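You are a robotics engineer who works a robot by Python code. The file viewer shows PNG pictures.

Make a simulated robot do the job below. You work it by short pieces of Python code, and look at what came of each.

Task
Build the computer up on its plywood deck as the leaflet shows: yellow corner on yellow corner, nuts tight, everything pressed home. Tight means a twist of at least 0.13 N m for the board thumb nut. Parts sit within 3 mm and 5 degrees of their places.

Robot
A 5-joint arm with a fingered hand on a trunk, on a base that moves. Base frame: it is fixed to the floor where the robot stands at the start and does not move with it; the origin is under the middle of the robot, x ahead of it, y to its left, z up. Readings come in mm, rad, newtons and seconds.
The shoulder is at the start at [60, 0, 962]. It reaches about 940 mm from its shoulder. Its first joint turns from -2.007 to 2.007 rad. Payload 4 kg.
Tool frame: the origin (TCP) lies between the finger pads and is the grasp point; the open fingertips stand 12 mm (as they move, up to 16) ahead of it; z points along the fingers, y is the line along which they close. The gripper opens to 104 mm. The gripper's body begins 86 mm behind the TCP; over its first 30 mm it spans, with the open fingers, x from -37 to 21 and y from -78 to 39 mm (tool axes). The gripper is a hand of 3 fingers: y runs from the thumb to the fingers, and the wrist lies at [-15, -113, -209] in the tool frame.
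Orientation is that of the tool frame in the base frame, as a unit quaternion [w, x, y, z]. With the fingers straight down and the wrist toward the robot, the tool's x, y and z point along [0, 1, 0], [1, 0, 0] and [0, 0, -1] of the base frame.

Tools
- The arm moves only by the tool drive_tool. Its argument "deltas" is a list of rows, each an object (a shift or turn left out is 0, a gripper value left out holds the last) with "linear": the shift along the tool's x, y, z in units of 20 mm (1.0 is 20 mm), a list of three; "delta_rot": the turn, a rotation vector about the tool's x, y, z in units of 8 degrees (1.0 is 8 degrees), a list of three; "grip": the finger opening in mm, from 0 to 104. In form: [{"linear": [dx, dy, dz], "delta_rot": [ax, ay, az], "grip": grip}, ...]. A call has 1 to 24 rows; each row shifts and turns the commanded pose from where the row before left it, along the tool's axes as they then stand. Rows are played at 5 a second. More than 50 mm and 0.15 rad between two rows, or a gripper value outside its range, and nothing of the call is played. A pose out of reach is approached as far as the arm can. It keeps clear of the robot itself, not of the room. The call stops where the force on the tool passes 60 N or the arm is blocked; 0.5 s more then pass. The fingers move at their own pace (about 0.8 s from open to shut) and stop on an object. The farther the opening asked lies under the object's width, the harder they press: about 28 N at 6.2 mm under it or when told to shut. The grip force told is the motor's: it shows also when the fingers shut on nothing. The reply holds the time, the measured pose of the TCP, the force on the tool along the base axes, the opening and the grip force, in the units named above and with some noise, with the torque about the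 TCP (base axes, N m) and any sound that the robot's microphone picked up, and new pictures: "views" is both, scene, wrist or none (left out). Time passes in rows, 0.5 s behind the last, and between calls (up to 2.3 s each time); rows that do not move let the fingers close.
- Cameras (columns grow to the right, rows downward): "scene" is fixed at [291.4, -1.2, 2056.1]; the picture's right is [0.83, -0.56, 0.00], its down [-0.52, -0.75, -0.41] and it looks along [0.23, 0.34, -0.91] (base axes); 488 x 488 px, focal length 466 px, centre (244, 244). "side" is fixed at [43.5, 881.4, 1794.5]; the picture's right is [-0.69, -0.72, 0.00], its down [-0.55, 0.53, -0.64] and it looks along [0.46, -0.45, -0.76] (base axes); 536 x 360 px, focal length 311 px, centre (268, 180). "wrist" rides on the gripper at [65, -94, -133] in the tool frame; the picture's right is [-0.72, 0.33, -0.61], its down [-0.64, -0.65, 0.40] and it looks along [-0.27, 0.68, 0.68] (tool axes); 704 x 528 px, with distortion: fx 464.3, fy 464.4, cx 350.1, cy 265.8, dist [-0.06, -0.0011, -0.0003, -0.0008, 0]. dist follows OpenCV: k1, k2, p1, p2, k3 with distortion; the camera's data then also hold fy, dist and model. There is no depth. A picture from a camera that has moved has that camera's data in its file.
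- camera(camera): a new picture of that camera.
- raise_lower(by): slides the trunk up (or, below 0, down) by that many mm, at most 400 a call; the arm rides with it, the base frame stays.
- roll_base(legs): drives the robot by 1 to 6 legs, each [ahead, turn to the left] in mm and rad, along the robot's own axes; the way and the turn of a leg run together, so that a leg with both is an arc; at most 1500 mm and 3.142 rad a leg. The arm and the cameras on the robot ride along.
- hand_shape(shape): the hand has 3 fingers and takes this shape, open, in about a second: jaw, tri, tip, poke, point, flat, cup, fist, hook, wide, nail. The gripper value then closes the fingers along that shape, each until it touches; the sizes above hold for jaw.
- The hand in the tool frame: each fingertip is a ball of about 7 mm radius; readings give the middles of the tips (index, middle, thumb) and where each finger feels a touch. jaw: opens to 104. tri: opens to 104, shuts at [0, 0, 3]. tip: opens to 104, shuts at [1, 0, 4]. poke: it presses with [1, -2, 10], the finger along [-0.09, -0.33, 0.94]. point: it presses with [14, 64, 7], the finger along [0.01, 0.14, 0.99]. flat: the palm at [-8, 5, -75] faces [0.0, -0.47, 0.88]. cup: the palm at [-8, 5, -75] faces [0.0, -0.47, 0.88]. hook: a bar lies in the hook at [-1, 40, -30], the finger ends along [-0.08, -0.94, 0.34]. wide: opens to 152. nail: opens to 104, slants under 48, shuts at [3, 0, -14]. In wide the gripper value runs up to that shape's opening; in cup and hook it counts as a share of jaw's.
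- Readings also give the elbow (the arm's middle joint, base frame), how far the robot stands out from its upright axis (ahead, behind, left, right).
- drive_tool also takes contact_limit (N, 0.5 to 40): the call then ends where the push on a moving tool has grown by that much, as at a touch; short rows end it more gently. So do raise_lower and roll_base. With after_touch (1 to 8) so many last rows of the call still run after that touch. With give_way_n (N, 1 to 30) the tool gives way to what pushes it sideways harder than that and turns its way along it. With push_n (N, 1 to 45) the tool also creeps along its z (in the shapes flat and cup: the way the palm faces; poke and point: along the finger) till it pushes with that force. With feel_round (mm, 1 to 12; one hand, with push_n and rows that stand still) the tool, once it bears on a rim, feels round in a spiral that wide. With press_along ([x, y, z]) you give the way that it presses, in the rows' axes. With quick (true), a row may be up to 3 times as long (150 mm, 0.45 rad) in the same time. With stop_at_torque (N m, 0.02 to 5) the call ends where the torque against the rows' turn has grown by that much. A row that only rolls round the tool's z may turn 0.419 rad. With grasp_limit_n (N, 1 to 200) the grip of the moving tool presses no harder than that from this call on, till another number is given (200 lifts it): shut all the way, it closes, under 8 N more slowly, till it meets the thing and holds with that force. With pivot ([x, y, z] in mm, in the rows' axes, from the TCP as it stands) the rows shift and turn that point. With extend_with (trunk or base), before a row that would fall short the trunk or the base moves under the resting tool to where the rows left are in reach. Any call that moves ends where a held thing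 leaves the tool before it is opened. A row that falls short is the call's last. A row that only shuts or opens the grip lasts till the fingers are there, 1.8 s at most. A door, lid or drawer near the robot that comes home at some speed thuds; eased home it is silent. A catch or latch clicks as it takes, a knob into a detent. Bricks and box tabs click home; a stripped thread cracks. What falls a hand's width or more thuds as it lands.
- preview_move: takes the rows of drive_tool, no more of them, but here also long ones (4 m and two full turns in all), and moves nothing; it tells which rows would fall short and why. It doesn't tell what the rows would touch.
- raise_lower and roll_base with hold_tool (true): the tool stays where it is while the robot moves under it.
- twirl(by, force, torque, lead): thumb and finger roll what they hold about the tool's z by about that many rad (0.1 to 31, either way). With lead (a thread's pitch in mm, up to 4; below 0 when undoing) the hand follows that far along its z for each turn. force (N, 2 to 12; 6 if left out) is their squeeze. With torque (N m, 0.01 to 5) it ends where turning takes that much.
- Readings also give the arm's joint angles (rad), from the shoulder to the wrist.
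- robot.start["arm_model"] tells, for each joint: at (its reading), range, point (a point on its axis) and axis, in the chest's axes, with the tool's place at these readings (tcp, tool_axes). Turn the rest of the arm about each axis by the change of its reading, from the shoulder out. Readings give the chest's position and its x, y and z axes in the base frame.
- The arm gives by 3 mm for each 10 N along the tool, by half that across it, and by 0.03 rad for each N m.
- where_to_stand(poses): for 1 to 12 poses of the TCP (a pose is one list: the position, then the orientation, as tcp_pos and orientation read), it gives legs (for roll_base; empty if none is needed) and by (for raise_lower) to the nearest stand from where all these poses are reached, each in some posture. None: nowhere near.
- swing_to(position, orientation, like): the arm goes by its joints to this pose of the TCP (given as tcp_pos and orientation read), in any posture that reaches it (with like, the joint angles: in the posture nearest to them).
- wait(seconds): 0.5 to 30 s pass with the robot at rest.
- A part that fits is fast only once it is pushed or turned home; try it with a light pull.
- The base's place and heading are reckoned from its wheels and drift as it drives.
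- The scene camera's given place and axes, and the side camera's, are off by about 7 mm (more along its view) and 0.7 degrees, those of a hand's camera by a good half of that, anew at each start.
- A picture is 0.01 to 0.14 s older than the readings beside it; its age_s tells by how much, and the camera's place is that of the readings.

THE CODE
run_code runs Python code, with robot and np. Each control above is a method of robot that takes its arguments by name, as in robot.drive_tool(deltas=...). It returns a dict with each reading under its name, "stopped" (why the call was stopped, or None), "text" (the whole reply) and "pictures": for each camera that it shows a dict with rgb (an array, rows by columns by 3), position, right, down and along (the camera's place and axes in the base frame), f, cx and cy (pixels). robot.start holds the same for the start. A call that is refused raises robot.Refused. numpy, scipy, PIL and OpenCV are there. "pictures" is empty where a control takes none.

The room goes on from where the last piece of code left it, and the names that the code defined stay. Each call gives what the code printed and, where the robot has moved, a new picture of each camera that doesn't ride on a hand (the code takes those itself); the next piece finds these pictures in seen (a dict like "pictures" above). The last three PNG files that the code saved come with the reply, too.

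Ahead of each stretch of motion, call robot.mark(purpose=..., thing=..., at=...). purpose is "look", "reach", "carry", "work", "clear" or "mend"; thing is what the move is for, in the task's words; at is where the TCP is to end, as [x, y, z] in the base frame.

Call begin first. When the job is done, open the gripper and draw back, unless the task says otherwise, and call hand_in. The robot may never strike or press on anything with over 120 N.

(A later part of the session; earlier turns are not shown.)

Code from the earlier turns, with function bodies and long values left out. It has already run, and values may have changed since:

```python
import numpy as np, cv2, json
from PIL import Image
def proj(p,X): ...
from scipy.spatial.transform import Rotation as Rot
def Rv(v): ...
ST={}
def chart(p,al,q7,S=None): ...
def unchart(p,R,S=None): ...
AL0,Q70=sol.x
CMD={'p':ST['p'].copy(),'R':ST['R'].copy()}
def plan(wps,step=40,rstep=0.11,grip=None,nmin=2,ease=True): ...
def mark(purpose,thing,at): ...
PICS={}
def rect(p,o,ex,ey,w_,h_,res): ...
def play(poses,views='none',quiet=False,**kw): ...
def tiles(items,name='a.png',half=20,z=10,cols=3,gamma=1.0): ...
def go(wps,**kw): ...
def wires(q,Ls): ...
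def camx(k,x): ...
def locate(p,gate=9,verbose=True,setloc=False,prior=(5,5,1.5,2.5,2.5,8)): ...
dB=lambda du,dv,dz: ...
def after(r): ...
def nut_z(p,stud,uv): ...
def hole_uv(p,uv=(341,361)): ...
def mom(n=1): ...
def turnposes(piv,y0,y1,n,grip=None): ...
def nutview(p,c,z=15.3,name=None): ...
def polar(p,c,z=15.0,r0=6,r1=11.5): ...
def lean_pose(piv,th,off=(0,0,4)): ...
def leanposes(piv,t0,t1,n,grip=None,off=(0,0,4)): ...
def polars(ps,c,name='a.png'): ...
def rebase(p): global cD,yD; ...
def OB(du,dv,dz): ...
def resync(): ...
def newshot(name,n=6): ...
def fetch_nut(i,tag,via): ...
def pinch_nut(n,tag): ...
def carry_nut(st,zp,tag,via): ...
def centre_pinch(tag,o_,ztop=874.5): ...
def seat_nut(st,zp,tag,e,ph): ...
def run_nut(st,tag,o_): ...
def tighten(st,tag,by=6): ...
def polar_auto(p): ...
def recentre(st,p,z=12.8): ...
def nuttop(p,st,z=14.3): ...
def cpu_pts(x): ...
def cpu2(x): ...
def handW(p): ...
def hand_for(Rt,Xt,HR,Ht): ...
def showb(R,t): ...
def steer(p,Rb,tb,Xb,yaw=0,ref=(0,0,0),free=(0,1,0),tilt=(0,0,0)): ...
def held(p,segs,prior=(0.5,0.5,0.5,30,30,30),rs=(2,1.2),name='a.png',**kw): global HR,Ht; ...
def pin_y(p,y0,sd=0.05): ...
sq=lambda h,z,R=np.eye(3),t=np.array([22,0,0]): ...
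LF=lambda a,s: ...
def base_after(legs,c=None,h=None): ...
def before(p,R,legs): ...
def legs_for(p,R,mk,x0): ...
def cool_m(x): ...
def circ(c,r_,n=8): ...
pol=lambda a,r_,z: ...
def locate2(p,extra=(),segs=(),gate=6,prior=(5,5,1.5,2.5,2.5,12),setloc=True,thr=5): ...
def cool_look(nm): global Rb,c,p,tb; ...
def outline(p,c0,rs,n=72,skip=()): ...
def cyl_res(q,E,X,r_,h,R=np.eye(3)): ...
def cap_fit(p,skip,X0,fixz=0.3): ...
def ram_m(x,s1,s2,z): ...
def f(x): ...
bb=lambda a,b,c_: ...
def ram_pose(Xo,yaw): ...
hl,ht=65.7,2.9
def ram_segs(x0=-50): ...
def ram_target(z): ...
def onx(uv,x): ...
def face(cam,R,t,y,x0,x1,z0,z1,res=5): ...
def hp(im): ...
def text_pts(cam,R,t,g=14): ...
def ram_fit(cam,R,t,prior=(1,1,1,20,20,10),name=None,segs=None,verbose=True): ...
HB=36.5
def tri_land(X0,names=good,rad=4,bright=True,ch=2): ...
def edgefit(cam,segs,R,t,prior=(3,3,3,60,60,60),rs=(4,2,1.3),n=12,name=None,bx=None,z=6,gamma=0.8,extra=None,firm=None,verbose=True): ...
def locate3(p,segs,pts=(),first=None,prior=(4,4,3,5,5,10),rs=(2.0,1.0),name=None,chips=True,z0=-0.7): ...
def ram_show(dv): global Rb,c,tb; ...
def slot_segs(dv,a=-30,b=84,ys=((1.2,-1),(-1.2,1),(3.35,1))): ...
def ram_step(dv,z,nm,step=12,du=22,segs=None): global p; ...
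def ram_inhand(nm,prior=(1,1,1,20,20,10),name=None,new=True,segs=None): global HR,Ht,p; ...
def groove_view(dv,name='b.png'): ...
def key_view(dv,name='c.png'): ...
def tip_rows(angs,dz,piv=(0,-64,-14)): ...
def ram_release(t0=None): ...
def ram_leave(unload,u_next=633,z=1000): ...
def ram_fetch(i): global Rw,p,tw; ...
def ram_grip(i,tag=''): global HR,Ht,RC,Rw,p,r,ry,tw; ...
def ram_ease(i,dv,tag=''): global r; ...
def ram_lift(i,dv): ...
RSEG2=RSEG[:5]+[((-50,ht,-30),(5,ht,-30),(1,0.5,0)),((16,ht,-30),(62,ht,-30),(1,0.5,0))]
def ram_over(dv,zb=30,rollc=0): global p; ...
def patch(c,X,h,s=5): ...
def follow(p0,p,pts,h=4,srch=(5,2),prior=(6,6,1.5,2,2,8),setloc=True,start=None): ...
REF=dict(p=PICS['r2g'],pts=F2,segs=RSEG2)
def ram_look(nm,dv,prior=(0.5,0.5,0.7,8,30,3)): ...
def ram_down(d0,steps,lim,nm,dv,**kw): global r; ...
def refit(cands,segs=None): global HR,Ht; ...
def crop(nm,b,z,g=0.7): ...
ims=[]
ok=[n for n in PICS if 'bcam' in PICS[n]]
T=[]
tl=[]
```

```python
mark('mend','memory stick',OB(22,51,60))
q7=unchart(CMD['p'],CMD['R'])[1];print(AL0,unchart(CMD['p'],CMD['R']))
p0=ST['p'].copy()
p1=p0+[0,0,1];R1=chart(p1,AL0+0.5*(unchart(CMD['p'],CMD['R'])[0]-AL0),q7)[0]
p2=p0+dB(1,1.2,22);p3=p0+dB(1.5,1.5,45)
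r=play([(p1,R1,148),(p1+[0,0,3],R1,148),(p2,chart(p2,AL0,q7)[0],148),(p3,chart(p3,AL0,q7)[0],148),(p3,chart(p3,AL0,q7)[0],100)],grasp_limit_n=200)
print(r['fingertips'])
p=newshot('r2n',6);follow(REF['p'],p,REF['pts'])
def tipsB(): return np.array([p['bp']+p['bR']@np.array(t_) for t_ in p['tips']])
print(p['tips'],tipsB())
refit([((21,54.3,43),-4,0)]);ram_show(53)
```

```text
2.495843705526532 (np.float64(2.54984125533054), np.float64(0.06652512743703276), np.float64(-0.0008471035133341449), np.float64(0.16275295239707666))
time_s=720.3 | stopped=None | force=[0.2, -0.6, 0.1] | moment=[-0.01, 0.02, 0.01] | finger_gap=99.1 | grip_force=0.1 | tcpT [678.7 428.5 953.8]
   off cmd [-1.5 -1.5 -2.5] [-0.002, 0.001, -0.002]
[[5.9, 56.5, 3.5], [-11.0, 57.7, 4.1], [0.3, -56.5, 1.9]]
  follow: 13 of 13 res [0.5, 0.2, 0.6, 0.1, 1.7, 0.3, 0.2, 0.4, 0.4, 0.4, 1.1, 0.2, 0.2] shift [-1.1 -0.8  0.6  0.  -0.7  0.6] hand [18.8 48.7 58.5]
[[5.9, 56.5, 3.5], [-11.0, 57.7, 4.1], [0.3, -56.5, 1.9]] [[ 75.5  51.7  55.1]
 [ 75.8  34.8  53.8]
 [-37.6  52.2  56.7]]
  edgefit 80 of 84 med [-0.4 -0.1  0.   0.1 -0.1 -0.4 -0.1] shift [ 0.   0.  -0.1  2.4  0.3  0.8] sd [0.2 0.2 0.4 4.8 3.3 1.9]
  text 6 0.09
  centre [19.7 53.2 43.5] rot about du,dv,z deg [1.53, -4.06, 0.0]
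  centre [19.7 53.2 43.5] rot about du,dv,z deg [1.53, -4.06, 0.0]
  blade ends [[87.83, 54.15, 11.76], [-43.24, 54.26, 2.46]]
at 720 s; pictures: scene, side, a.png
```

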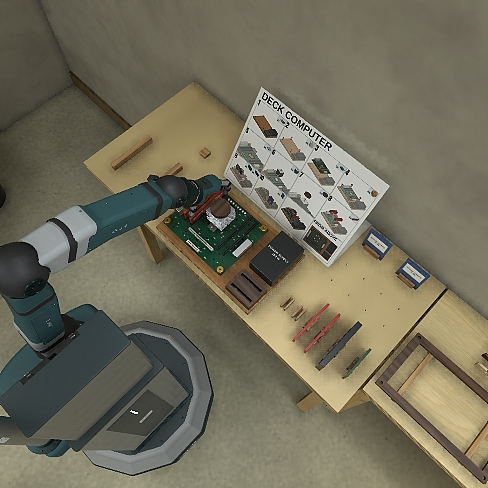

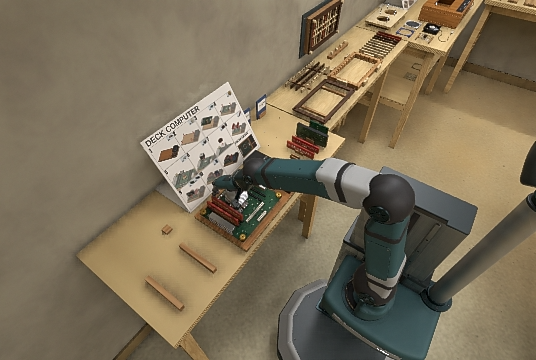

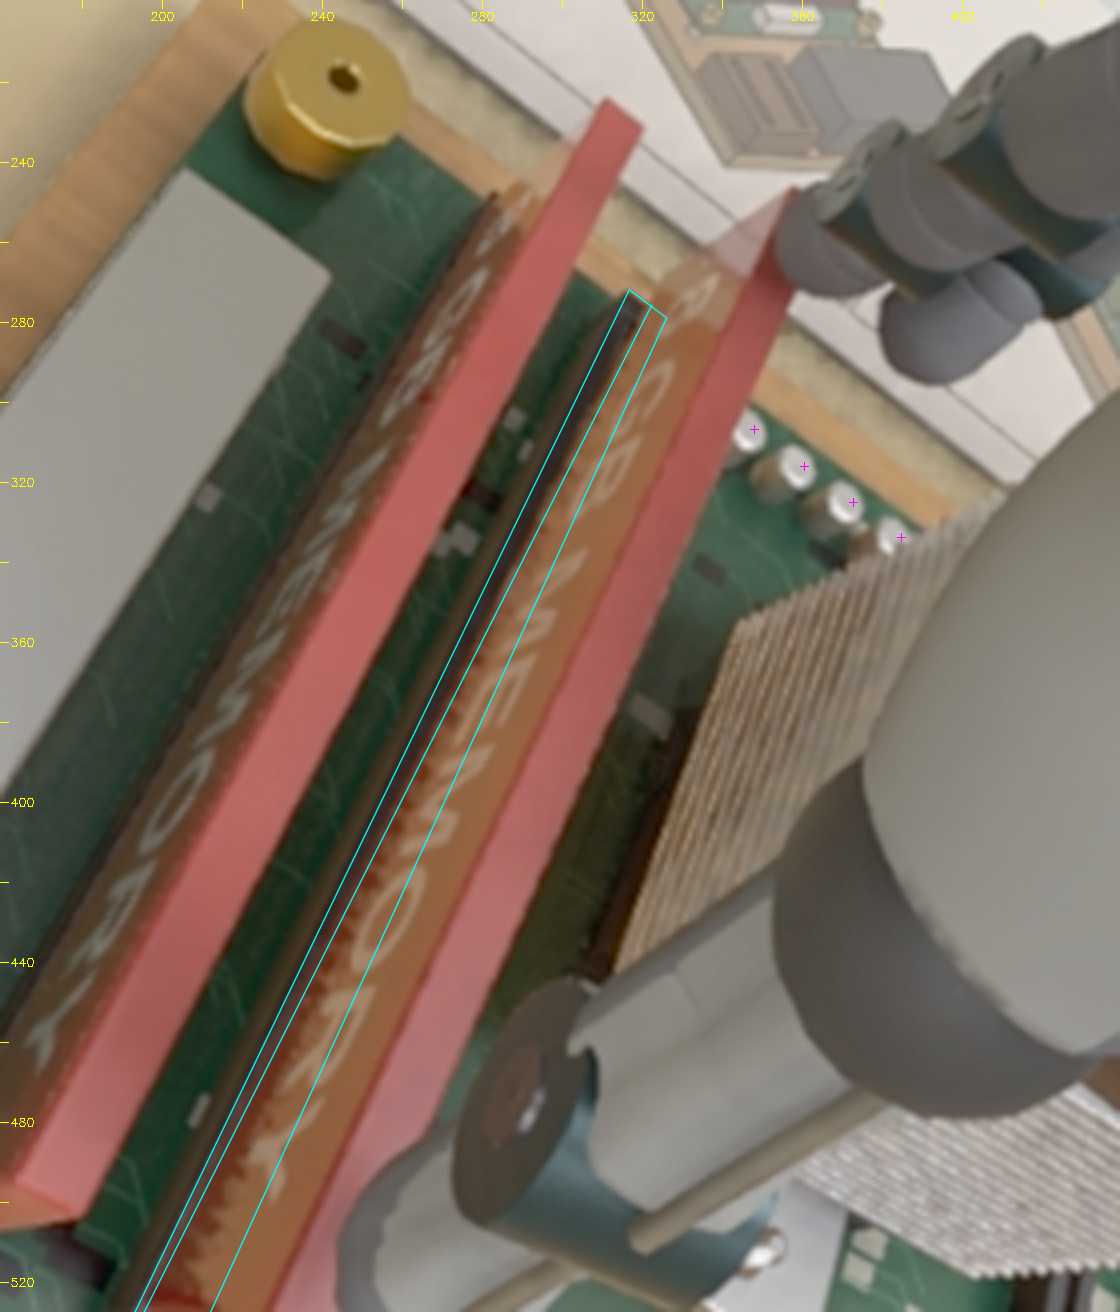

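```python
mark('work','memory stick',OB(20,50,46))
p1=CMD['p']+dB(0.5,0.8,-1.5);P=[(p1.copy(),CMD['R'],None)]
for s in [2.5]*10: p1=p1-[0,0,s];P.append((p1.copy(),CMD['R'],None))
r=play(P,contact_limit=36);print(r['fingertips'])
p=newshot('r2o',6);follow(REF['p'],p,REF['pts']);print(tipsB())
refit([((21,54.2,44),0,0),((21,54.1,39.6),0,0)]);ram_show(53);groove_view(53)
```

```text
time_s=723.5 | stopped=stopped in row 11: the force on the tool changed by as much as was asked; the commanded pose now lies on the row's line, as far along as the tool got | force=[-0.9, 0.1, 6.5] | moment=[0.05, -0.19, 0.02] | finger_gap=98.4 | grip_force=0.9 | tcpT [684.9 431.1 948.3]
   > touch: [[5.2, 53.2, 8.9], -, [0.4, -55.4, 8.7]]
   > stopped in row 11: the force on the tool changed by as much as was asked; the commanded pose now lies on the row's line, as far along as the tool got
   off cmd [3.7 1.3 0. ] [0.01, -0.034, -0.003]
[[5.2, 53.2, 3.4], [-11.1, 57.6, 3.4], [0.3, -55.2, 2.2]]
  follow: 10 of 13 res [0.5, 0.2, 0.4, 0.2, 0.4, 0.2, 0.1, 0.4, 0.1, 0.2] shift [ 1.  -0.2 -0.3  0.  -0.2 -0.1] hand [24.7 51.3 52. ]
[[ 78.2  53.7  50.6]
 [ 81.7  37.3  50. ]
 [-30.3  54.7  47.9]]
code189:5: RuntimeWarning: invalid value encountered in divide
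  g=im[...,1].astype(np.float32);return cv2.GaussianBlur(g,(0,0),1.5)/cv2.GaussianBlur(g,(0,0),14)-1
  edgefit 73 of 84 med [-0.3  0.  -0.1 -0.1 -0.1 -0.4 -0.1] shift [ 0.   0.  -0.   1.1  0.1  0.3] sd [0.2 0.2 0.5 5.2 3.2 2. ]
  text 5 0.14
  centre [21.5 54.6 43.5] rot about du,dv,z deg [-0.67, -1.68, -0.05]
  edgefit 73 of 84 med [-0.3  0.  -0.1 -0.1 -0.1 -0.3 -0.1] shift [-0.   0.   0.   0.2 -0.1  0.2] sd [0.2 0.2 0.5 5.2 3.1 2. ]
  text 5 0.13
  centre [21.5 54.6 43.5] rot about du,dv,z deg [-0.67, -1.67, -0.05]
  centre [21.5 54.6 43.5] rot about du,dv,z deg [-0.67, -1.67, -0.05]
  blade ends [[88.25, 54.1, 8.97], [-43.1, 54.19, 5.14]]
at 723 s; pictures: scene, side, a.png, b.png
```

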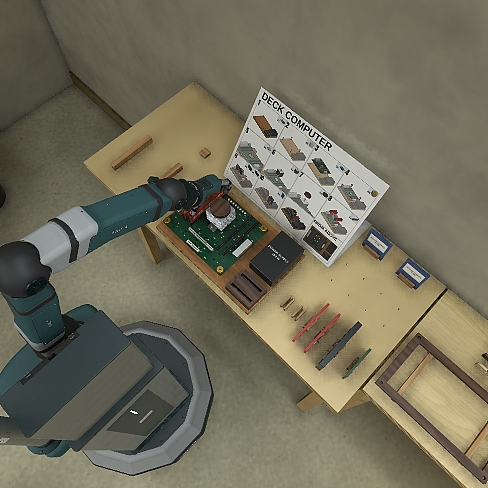

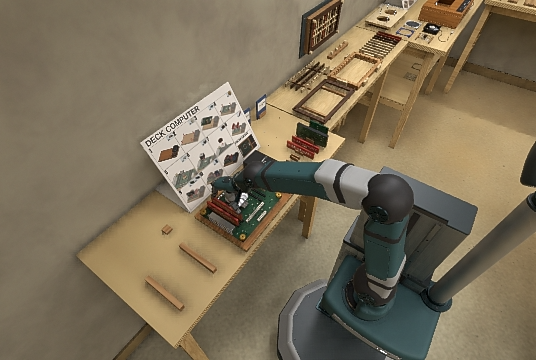

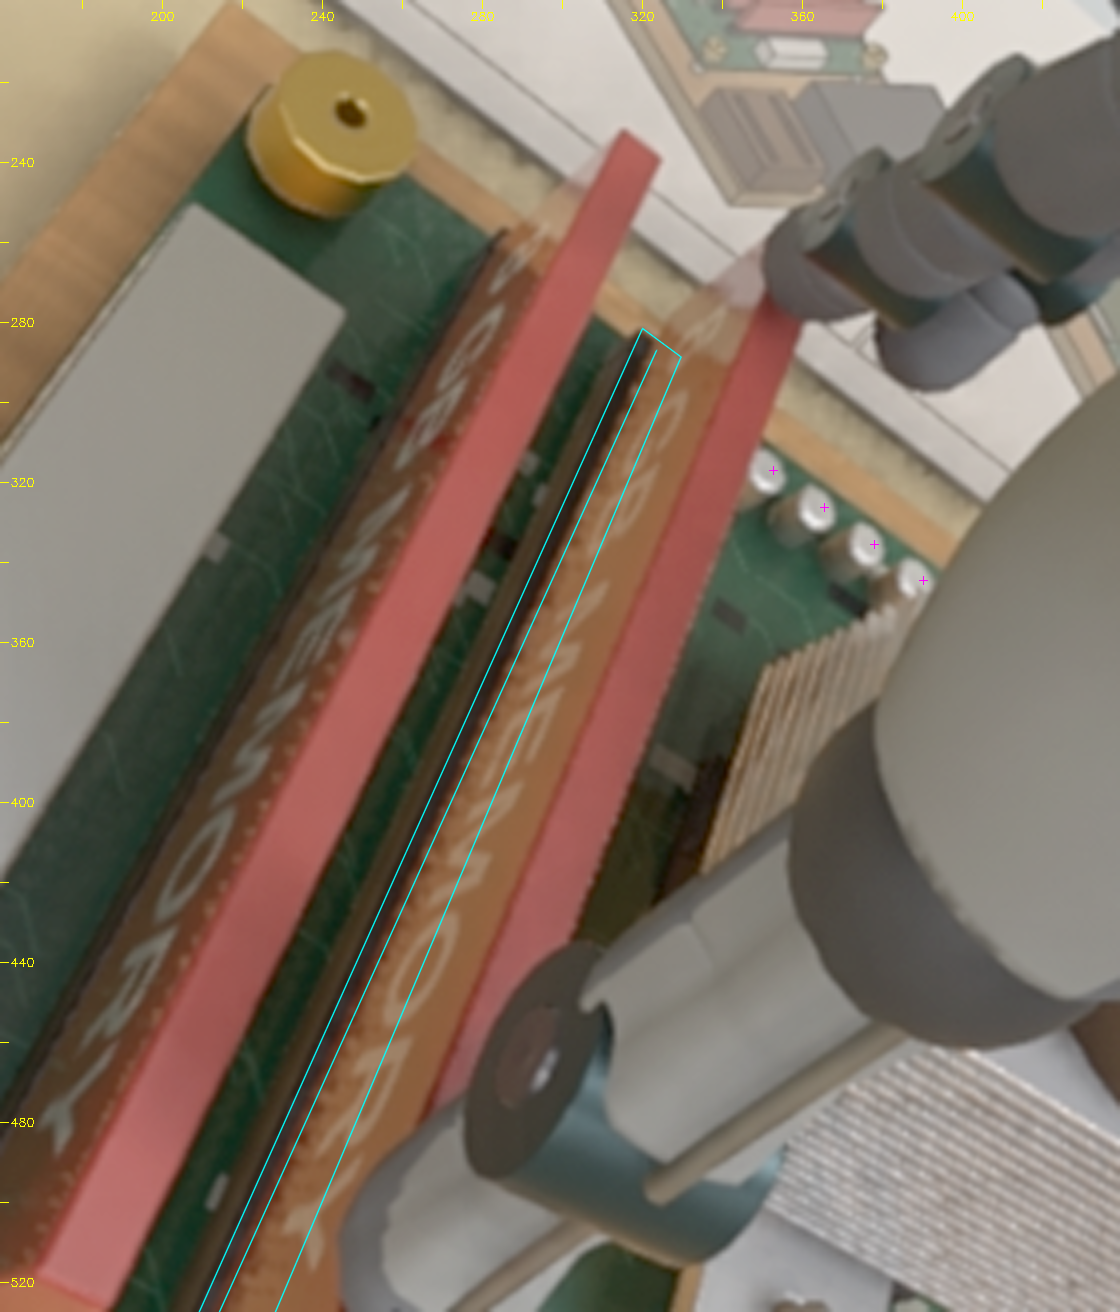

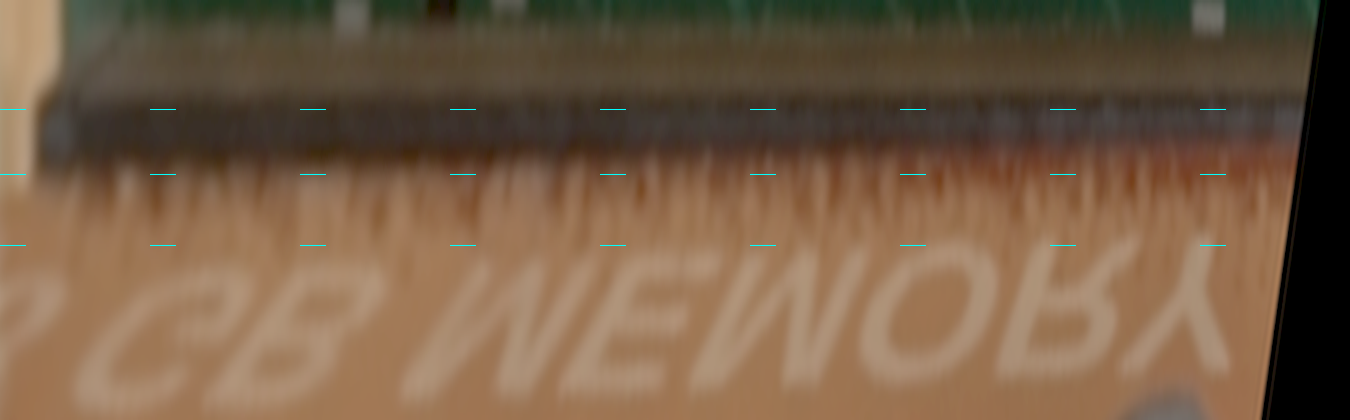

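```python
def fitB(q,ctr,pit=0,rl=0,segs=RSEG2,name=None):
    c=q['bcam'];R_,t_=Rv(np.radians([rl,pit,0])),np.array(ctr,float)
    for k in range(2): R_,t_=ram_fit(c,R_,t_,prior=(1,1,1.5,20,30,5),segs=segs,verbose=False,name=name)
    e=[t_+R_@[x,0,-HB] for x in(hl,12,-hl)]
    return np.round(t_,1).tolist(),np.round(np.degrees(Rot.from_matrix(R_).as_rotvec()),1).tolist(),np.round(e,1).tolist()
for n,z in[('r1h',47),('r1i',46.5),('r1j',46.3),('r1k',46),('r1l',43),('r1m',39.6),('r2g',39.6),('r2h',39.6),('r2k',39.6),('r2m',39.6),('r2o',39.6)]:
    print(n,*fitB(PICS[n],(21,77,z)))
for n,z,pt in[('r2h',49.5,0),('r2i',45.7,0),('r2j',44.3,0),('r2k',44.5,0),('r2l',43.6,-2),('r2m',43,-4),('r2n',43.5,-4),('r2o',43.5,-1.7)]:
    print(n,*fitB(PICS[n],(21,54.3,z),pt))
```

```text
r1h [22.0, 74.4, 45.5] [3.9, -0.6, -0.0] [[88.1, 76.9, 9.8], [34.4, 76.9, 9.2], [-43.3, 76.9, 8.4]]
r1i [20.2, 73.8, 46.1] [5.3, -0.5, -0.3] [[86.2, 76.9, 10.4], [32.5, 77.2, 9.9], [-45.2, 77.6, 9.2]]
r1j [21.0, 74.2, 44.8] [4.5, -1.0, -0.0] [[87.3, 77.0, 9.6], [33.6, 77.1, 8.7], [-44.1, 77.2, 7.3]]
r1k [21.2, 73.1, 43.3] [5.5, -0.9, -0.2] [[87.4, 76.3, 7.9], [33.7, 76.5, 7.1], [-44.0, 76.8, 6.0]]
r1l [20.0, 74.7, 40.8] [3.4, -1.7, 0.1] [[86.7, 77.0, 6.4], [33.0, 76.9, 4.8], [-44.6, 76.8, 2.4]]
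r1m [21.0, 76.6, 39.2] [1.3, -0.1, -0.1] [[86.7, 77.3, 2.8], [33.0, 77.4, 2.7], [-44.7, 77.6, 2.7]]
r2g [21.2, 76.3, 38.7] [1.3, 0.1, -0.0] [[86.8, 77.1, 2.1], [33.1, 77.1, 2.2], [-44.6, 77.2, 2.4]]
r2h [21.3, 76.4, 38.2] [1.2, -0.4, 0.0] [[87.2, 77.1, 2.1], [33.5, 77.1, 1.8], [-44.2, 77.1, 1.2]]
r2k [20.9, 76.6, 38.8] [1.0, -0.1, 0.0] [[86.7, 77.2, 2.5], [33.0, 77.2, 2.4], [-44.7, 77.1, 2.2]]
r2m [21.3, 76.7, 38.3] [0.9, -0.3, -0.1] [[87.2, 77.1, 2.1], [33.5, 77.2, 1.8], [-44.2, 77.4, 1.5]]
r2o [21.3, 76.4, 38.5] [0.9, -0.0, -0.1] [[87.0, 77.0, 2.0], [33.3, 77.0, 2.0], [-44.4, 77.1, 2.0]]
r2h [19.3, 55.2, 49.7] [-1.2, 0.1, -0.1] [[84.9, 54.4, 13.1], [31.2, 54.4, 13.2], [-46.5, 54.5, 13.3]]
r2i [20.2, 54.2, 45.7] [0.4, -0.4, -0.1] [[86.2, 54.3, 9.7], [32.5, 54.4, 9.3], [-45.2, 54.6, 8.7]]
r2j [22.0, 55.0, 44.1] [-1.1, -0.4, 0.0] [[87.9, 54.4, 8.1], [34.2, 54.4, 7.7], [-43.5, 54.3, 7.2]]
r2k [21.7, 54.1, 44.2] [0.5, -0.5, 0.0] [[87.7, 54.4, 8.3], [34.0, 54.4, 7.9], [-43.7, 54.4, 7.2]]
r2l [21.5, 55.1, 43.7] [-1.2, -1.9, -0.1] [[88.4, 54.2, 9.4], [34.7, 54.3, 7.6], [-42.9, 54.4, 5.0]]
r2m [20.0, 53.3, 42.8] [1.7, -4.5, 0.0] [[88.4, 54.3, 11.5], [34.8, 54.3, 7.3], [-42.6, 54.4, 1.3]]
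r2n [19.7, 53.2, 43.5] [1.5, -4.1, 0.0] [[87.8, 54.2, 11.8], [34.3, 54.2, 8.0], [-43.2, 54.2, 2.4]]
r2o [21.5, 54.6, 43.6] [-0.7, -1.6, -0.1] [[88.2, 54.1, 9.1], [34.5, 54.2, 7.5], [-43.2, 54.2, 5.3]]
at 723 s; pictures: none, as the robot has not moved
```

```python
mark('mend','memory stick',OB(21,51,51))
p1=CMD['p'].copy();P=[]
for i in range(3): p1=p1+dB(-0.7,-0.2,0);P.append((p1.copy(),CMD['R'],None))
r=play(P)
p=newshot('r2p',6);follow(REF['p'],p,REF['pts']);print(tipsB())
print(*fitB(p,(21,54.3,43),-1.7));groove_view(53)
```

```text
time_s=724.3 | stopped=None | force=[1.3, 0.8, 6.1] | moment=[0.02, -0.06, 0.03] | finger_gap=98.1 | grip_force=0.8 | tcpT [682.1 429.9 947.6]
   > touch: [[5.3, 54.9, 8.8], -, [0.3, -55.9, 9.4]]
   off cmd [ 3.2  0.5 -0.7] [0.006, -0.03, -0.003]
  follow: 11 of 13 res [0.5, 0.1, 0.1, 0.2, 0.8, 0.3, 0.1, 0.4, 0.4, 0.3, 0.2] shift [-0.2  0.2 -0.3  0.2 -1.7  0.3] hand [22.5 50.7 52.2]
[[ 77.8  53.7  50. ]
 [ 79.6  36.6  50.2]
 [-33.   54.1  47.7]]
[21.3, 53.8, 43.6] [0.5, -1.9, 0.0] [[88.2, 54.2, 9.3], [34.5, 54.2, 7.6], [-43.2, 54.1, 5.0]]
at 724 s; pictures: scene, side, b.png
```

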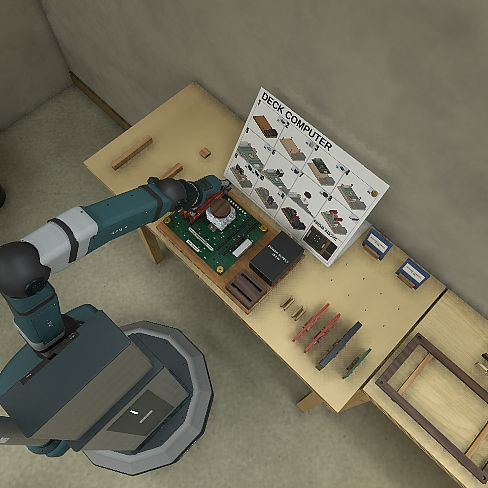

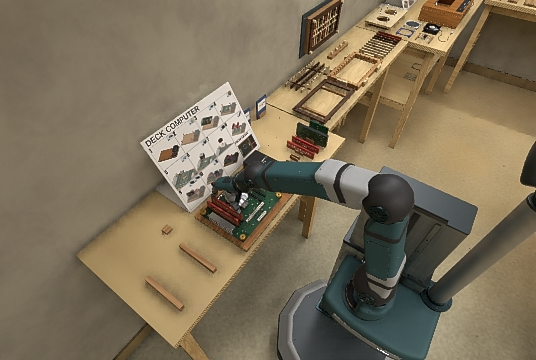

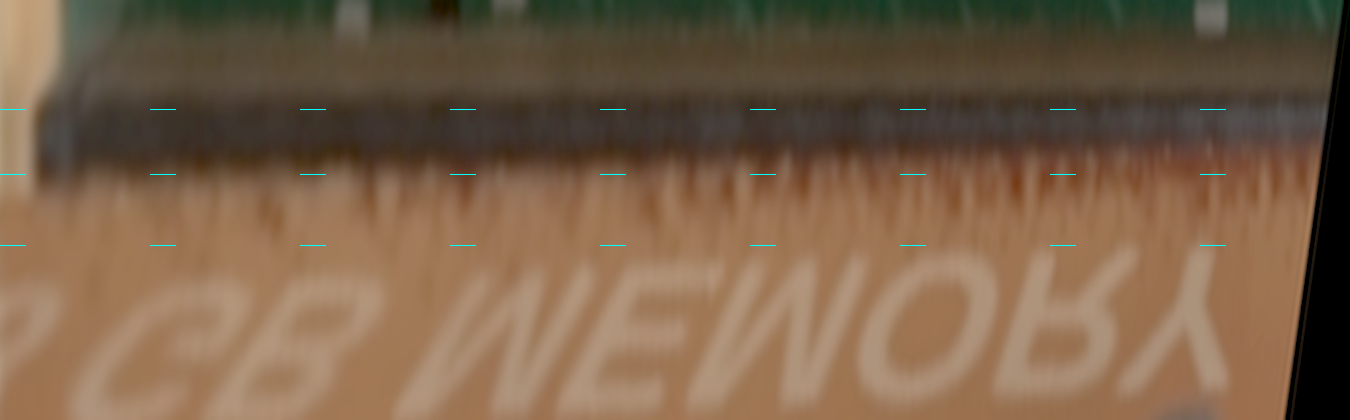

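```python
p1=CMD['p'].copy();P=[]
for i in range(5): p1=p1+dB(-0.9,0,0);P.append((p1.copy(),CMD['R'],None))
r=play(P)
p=newshot('r2q',6);follow(REF['p'],p,REF['pts']);print(tipsB())
print(*fitB(p,(21,54.3,43),-1.7));groove_view(53)
```

```text
time_s=725.8 | stopped=None | force=[1.7, 0.6, 5.0] | moment=[0.0, -0.08, 0.01] | finger_gap=96.3 | grip_force=0.8 | tcpT [677.1 429.  946.8]
   > touch: [[5.7, 56.1, 9.3], -, [-0.4, -55.0, 8.6]]
   off cmd [ 2.8 -0.6 -1.5] [0.006, -0.03, -0.003]
  follow: 11 of 13 res [0.6, 0.2, 0.6, 0.2, 0.9, 0.3, 0.1, 0.2, 0.2, 0.3, 0.0] shift [ 0.  -0.6  0.9  0.4 -0.4 -1.7] hand [18.9 49.7 51.5]
[[ 75.   52.9  50.5]
 [ 75.9  35.6  49.4]
 [-36.5  52.7  48.2]]
[21.4, 52.9, 43.8] [2.0, -1.7, -0.0] [[88.1, 54.1, 9.3], [34.5, 54.2, 7.7], [-43.2, 54.3, 5.4]]
at 726 s; pictures: scene, side, b.png
```

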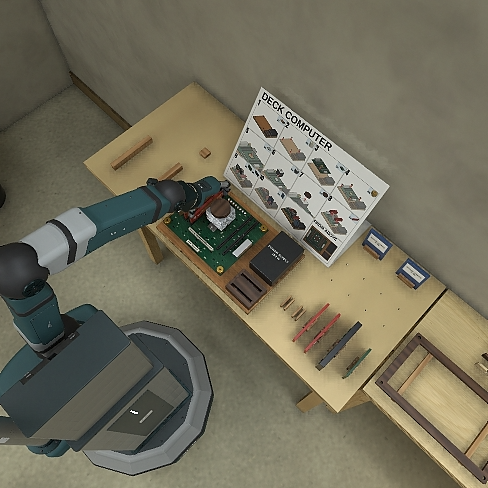

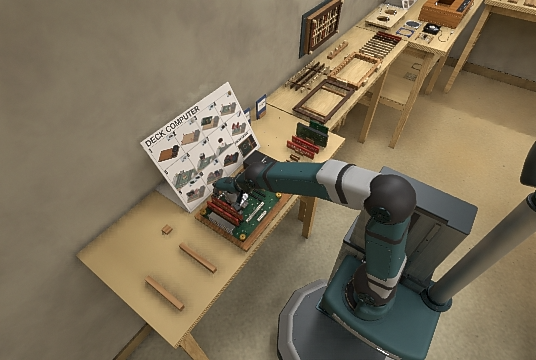

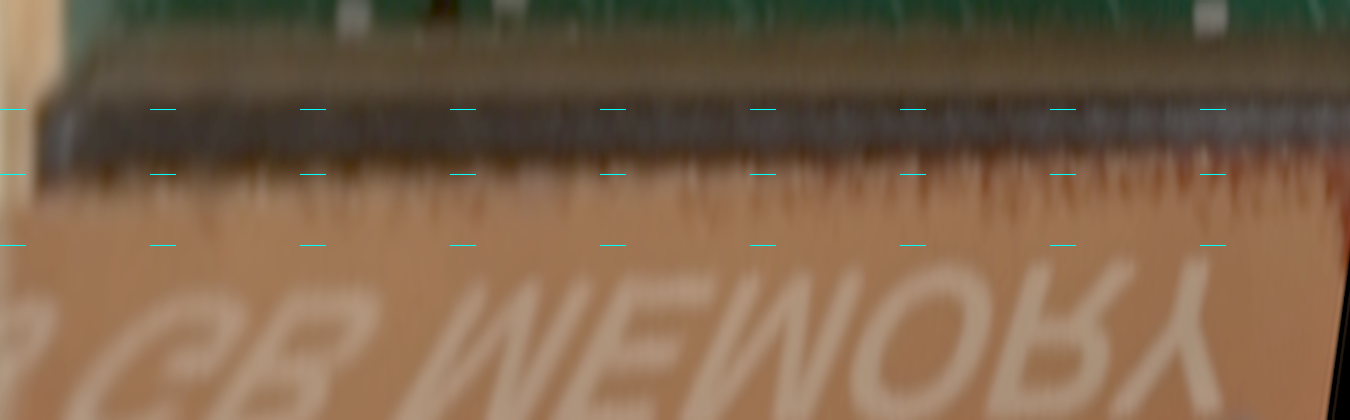

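```python
mark('look','memory stick',OB(0,88,60))
resync();al,q7,_,_=unchart(CMD['p'],CMD['R']);p0=CMD['p'].copy()
P=[(p0+[0,0,6],CMD['R'],None)];keep=dict(CMD);CMD['p']=P[0][0].copy();P+=plan([(p0+dB(-20,39,9),AL0,q7)],step=20,grip=148);CMD.update(keep)
r=play(P)
p=newshot('r2r',12);follow(REF['p'],p,REF['pts'],srch=(7,2));c=p['bcam'];print(c['position'])
print(*fitB(p,(21,54.3,43),-2))
Image.fromarray(crop('r2r',(240,240,480,528),4.5,0.55)).save('a.png')
im=face(c,np.eye(3),np.array([0,53,0.]),0.7,-15,65,2,20,17);im=(255*(im/255.)**0.5).astype(np.uint8)
for du in(33.8,10): cv2.line(im,(int((65-du)*17),0),(int((65-du)*17),40),(0,255,255),2)
Image.fromarray(im).save('b.png')
```

```text
time_s=727.2 | stopped=None | force=[-0.5, -0.7, -0.9] | moment=[0.0, -0.02, -0.01] | finger_gap=147.8 | grip_force=0.1 | tcpT [657.6 468.6 952.6]
   off cmd [-0.3 -0.7 -2.2] [-0.004, 0.004, 0.001]
  follow: 6 of 13 res [0.4, 0.5, 1.1, 0.3, 0.4, 0.0] shift [-0.6  0.4 -0.   0.2  0.1  0.5] hand [-1.8 88.9 57.9]
[-97.3 147.9 196.4]
[21.3, 53.4, 43.7] [0.6, -1.9, -0.1] [[88.2, 53.7, 9.4], [34.5, 53.8, 7.7], [-43.1, 53.9, 5.1]]
at 727 s; pictures: scene, side, a.png, b.png
```

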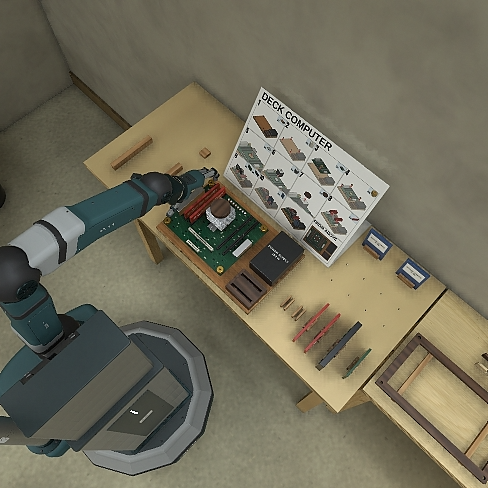

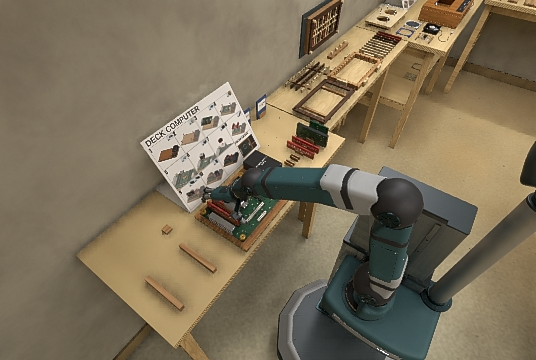

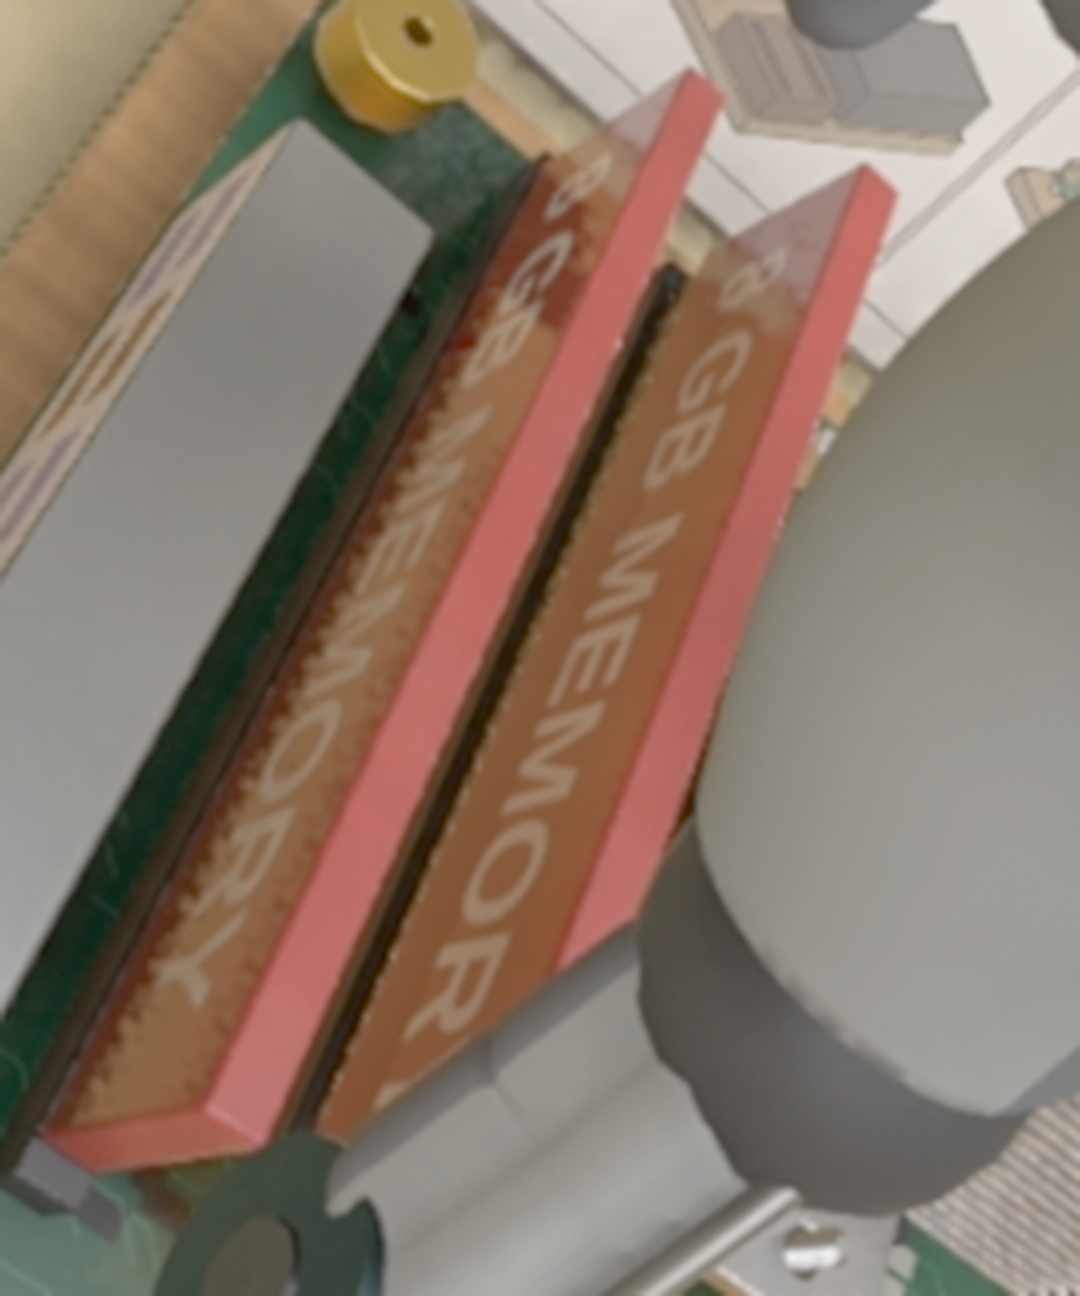

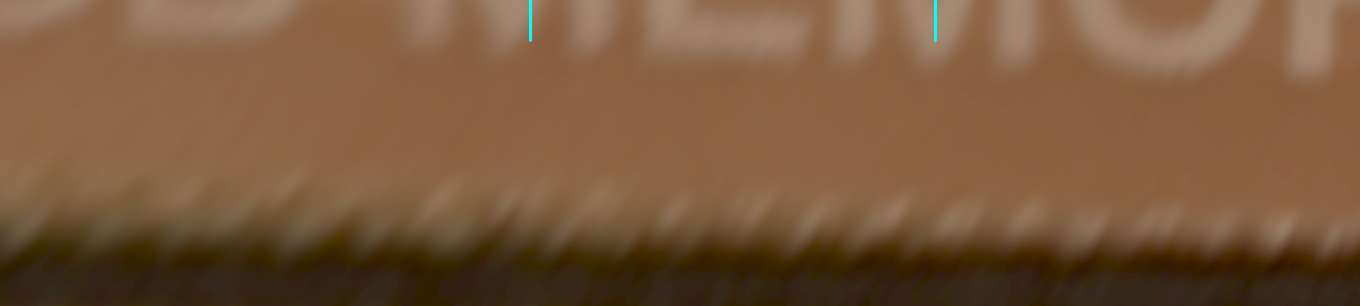

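```python
def blade_prof(q,Rb_,tb_,z0=-HB-2,z1=-HB+6):
    im=face(q,Rb_,tb_,0.7,-40,64,z0,z1,10).astype(float)
    return im
R_=Rv(np.radians([0.6,-1.9,-0.1]));t_=np.array([21.3,53.4,43.7])
im=blade_prof(c,R_,t_,-HB-4,-HB+8)
from scipy.ndimage import gaussian_filter1d
sm=gaussian_filter1d(im,7,axis=1)
g_=sm[...,1].sum(0);g_=g_-gaussian_filter1d(g_,80)
pl=np.full((240,1040,3),255,np.uint8)
cv2.polylines(pl,[np.c_[np.arange(1040),np.clip(120-g_/g_.std()*25,0,239)].astype(np.int32)],False,(0,0,0))
for x in(12,-12): cv2.line(pl,(int((64-x)*10),0),(int((64-x)*10),240),(255,0,0))
out=np.vstack([cv2.resize((255*(np.clip(a,0,255)/255.)**0.5).astype(np.uint8),None,fx=1,fy=2) for a in(im,sm)]+[pl])
Image.fromarray(out).save('a.png')
Image.fromarray(crop('r2r',(325,330,385,430),12,0.5)).save('b.png')
print(proj(c,[33.8,53.7,7]),proj(c,[10,53.7,7]))
```

```text
[359.9 375.6] [343.5 414.2]
at 727 s; pictures: a.png, b.png
```

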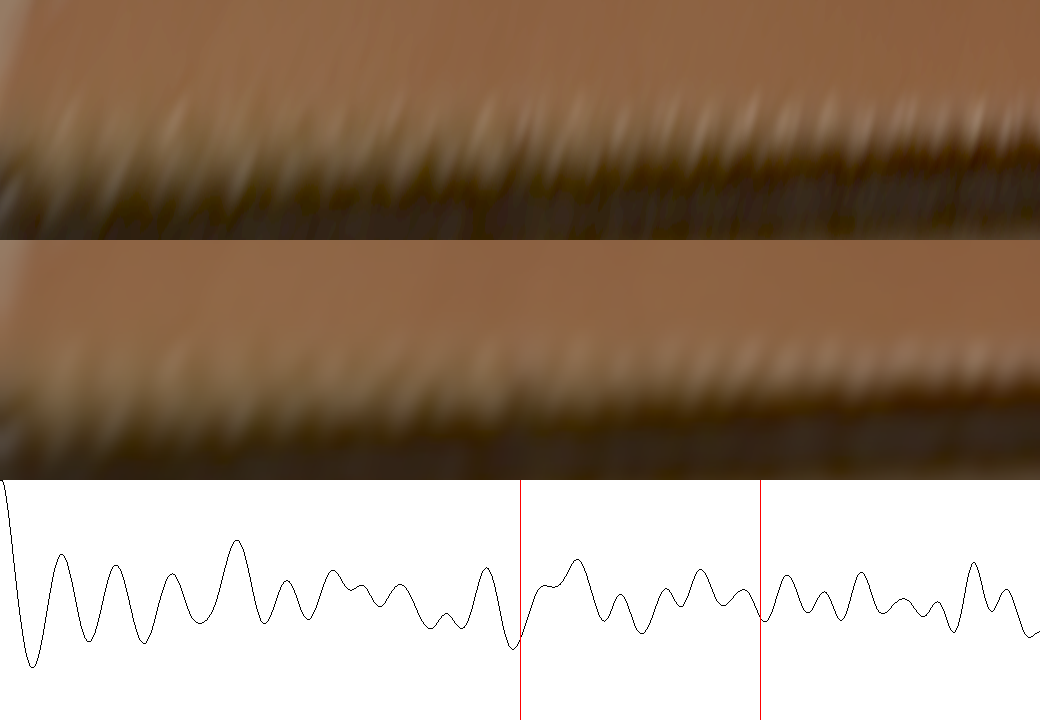

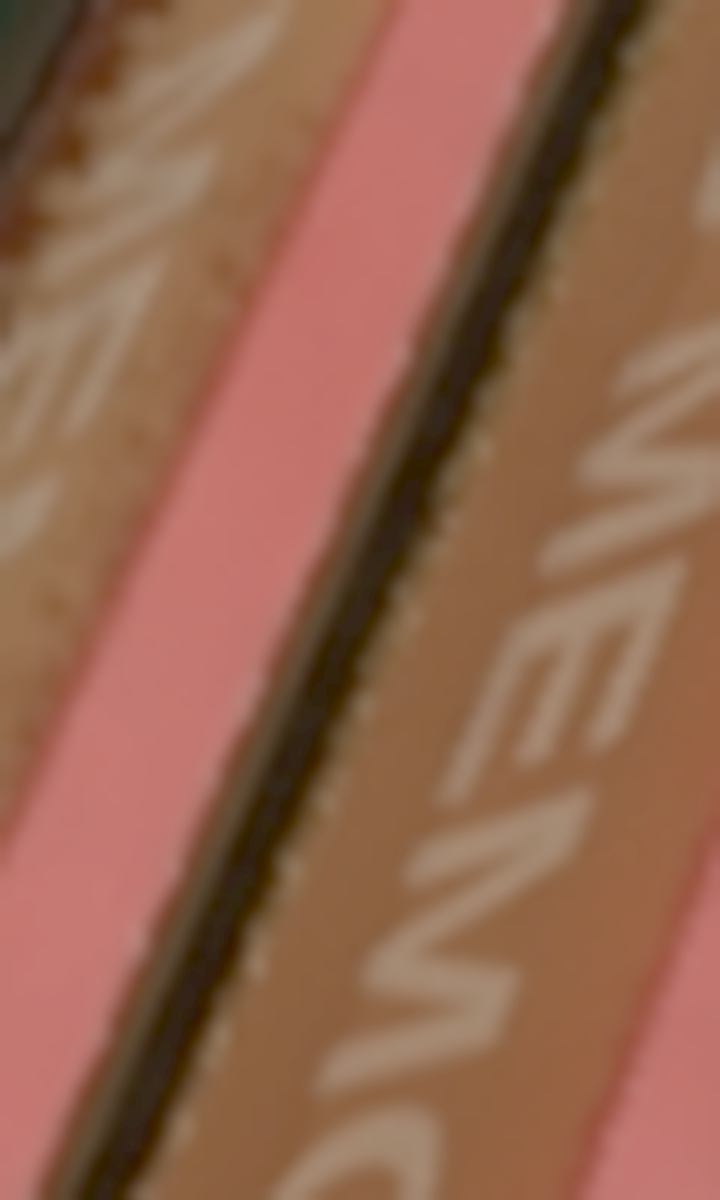

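```python
mark('mend','memory stick',OB(21,51,31))
al,q7,_,_=unchart(CMD['p'],CMD['R']);d=np.array([20.7,51.2,31.5])-p['bp'];pT=CMD['p']+dB(*d)
go([(pT+dB(-2,4,24),al,q7),(pT+dB(0,0,10),al,q7),(pT,al,q7)],step=18,grip=146,quiet=True)
p=newshot('r2s',6);follow(REF['p'],p,REF['pts']);print(tipsB())
print(*fitB(p,(21,54.3,43),-2))
```

```text
follow: 11 of 13 res [0.5, 0.2, 0.2, 0.3, 0.4, 0.3, 0.5, 0.1, 0.5, 0.6, 0.1] shift [ 0.1 -0.3  1.4  1.7 -1.1  2.8] hand [19.3 51.3 31.7]
[[ 99.8  52.6  44.2]
 [ 98.9  36.3  40.7]
 [-61.9  55.5  44.8]]
[21.3, 53.4, 43.9] [1.4, -1.7, 0.1] [[88.0, 54.4, 9.4], [34.3, 54.3, 7.8], [-43.4, 54.3, 5.6]]
at 729 s; pictures: scene, side
```

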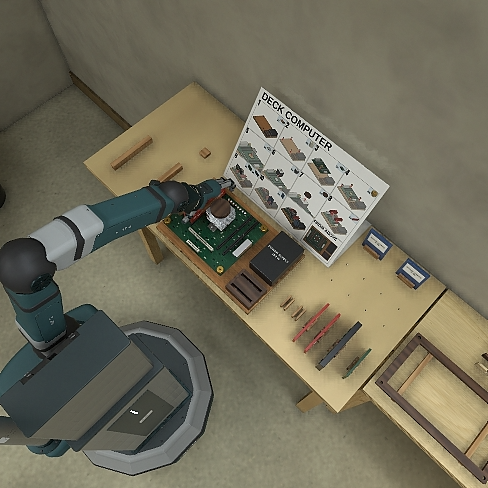

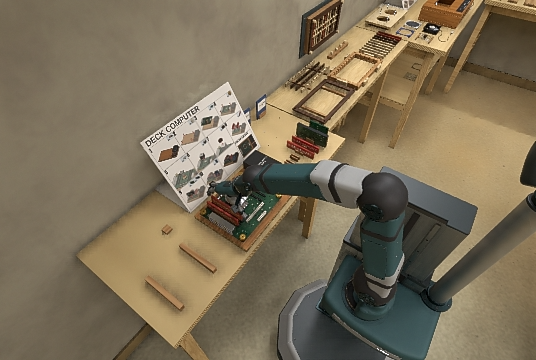

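```python
p1=CMD['p']+dB(0,-1.0,-3)
r=play([(p1,CMD['R'],138),(p1,CMD['R'],122),(p1,CMD['R'],122)],grasp_limit_n=14)
p=newshot('r2t',6);follow(REF['p'],p,REF['pts']);print(tipsB())
print(*fitB(p,(21,54.3,43),-2));groove_view(53)
```

```text
time_s=730.2 | stopped=None | force=[2.0, 0.9, 3.2] | moment=[0.02, 0.01, -0.1] | finger_gap=133.8 | grip_force=14.1 | tcpT [679.  430.2 924.9]
   > mean force: [1.83, 0.3, 2.1]
   > touch: [[6.1, 68.5, -15.7], -, [-0.1, -63.0, -10.1]]
   off cmd [-0.5  0.2 -0.4] [-0.004, 0.004, -0.003]
  follow: 11 of 13 res [0.3, 0.3, 0.3, 0.2, 0.2, 0.3, 0.6, 0.1, 0.5, 0.4, 0.1] shift [-0.3  0.   0.4  2.7 -1.1  0.7] hand [19.6 50.  30.1]
[[ 94.7  52.5  38.3]
 [ 87.9  35.7  33.9]
 [-52.4  53.1  37.3]]
[20.9, 52.6, 44.0] [2.6, -2.4, 0.1] [[88.1, 54.3, 10.3], [34.4, 54.3, 8.1], [-43.2, 54.2, 4.8]]
at 730 s; pictures: scene, side, b.png
```

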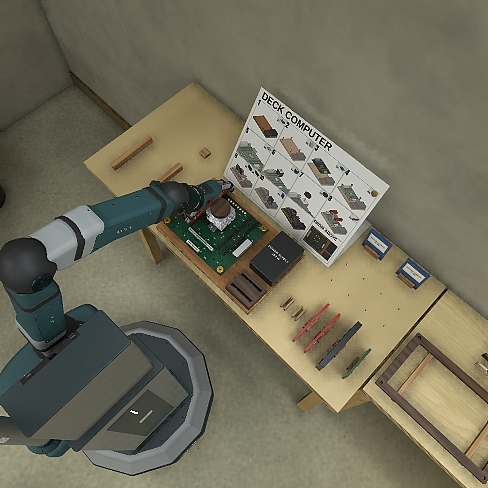

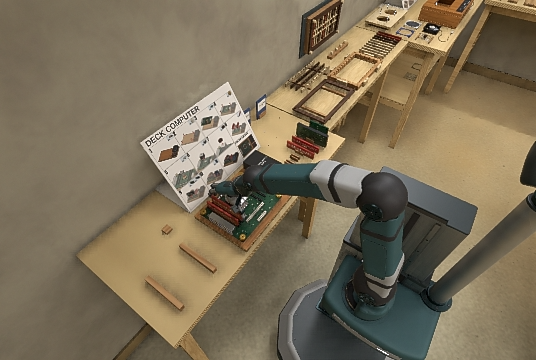

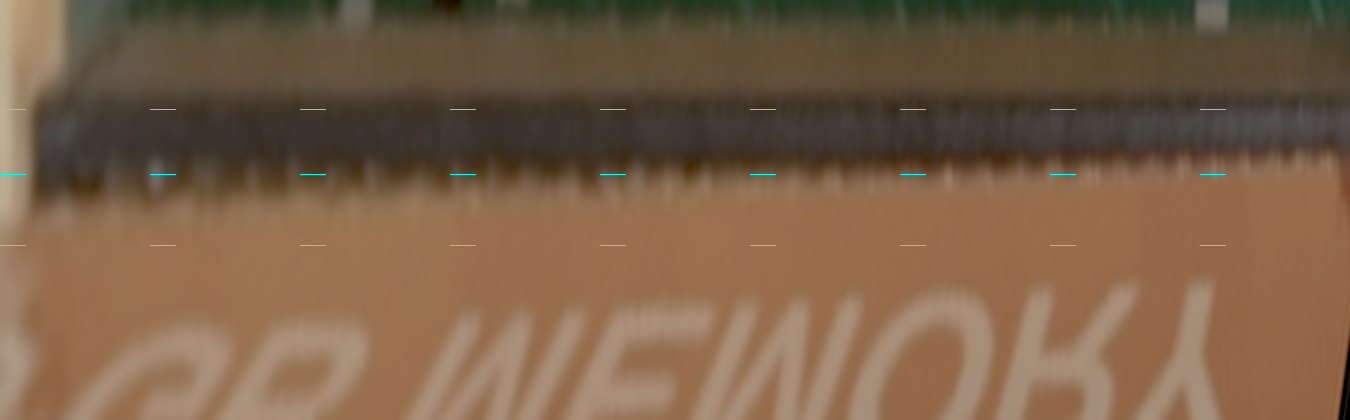

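```python
p1=CMD['p'].copy();P=[]
for d in[(0,0.5,1.2),(-0.3,0.4,1.0),(-0.7,0,0),(-0.7,0,0)]: p1=p1+dB(*d);P.append((p1.copy(),CMD['R'],None))
r=play(P)
p=newshot('r2u',6);follow(REF['p'],p,REF['pts'])
print(*fitB(p,(20,54,44.5),-2));groove_view(53)
```

```text
time_s=731.5 | stopped=None | force=[3.9, 0.3, 0.3] | moment=[0.03, -0.09, -0.04] | finger_gap=131.1 | grip_force=13.5 | tcpT [679.2 430.  926. ]
   > touch: [[7.3, 68.7, -14.6], -, [0.6, -64.1, -8.2]]
   off cmd [ 1.5 -0.7 -1.5] [-0.004, 0.004, -0.003]
  follow: 11 of 13 res [0.4, 0.3, 0.2, 0.4, 0.3, 0.2, 0.7, 0.1, 0.4, 0.5, 0.1] shift [ 0.2 -0.2 -0.2  1.3 -1.1  1.1] hand [19.9 50.6 31.2]
[21.0, 53.7, 44.0] [0.9, -2.1, 0.1] [[88.0, 54.4, 10.0], [34.4, 54.3, 8.0], [-43.3, 54.1, 5.2]]
at 731 s; pictures: scene, side, b.png
```

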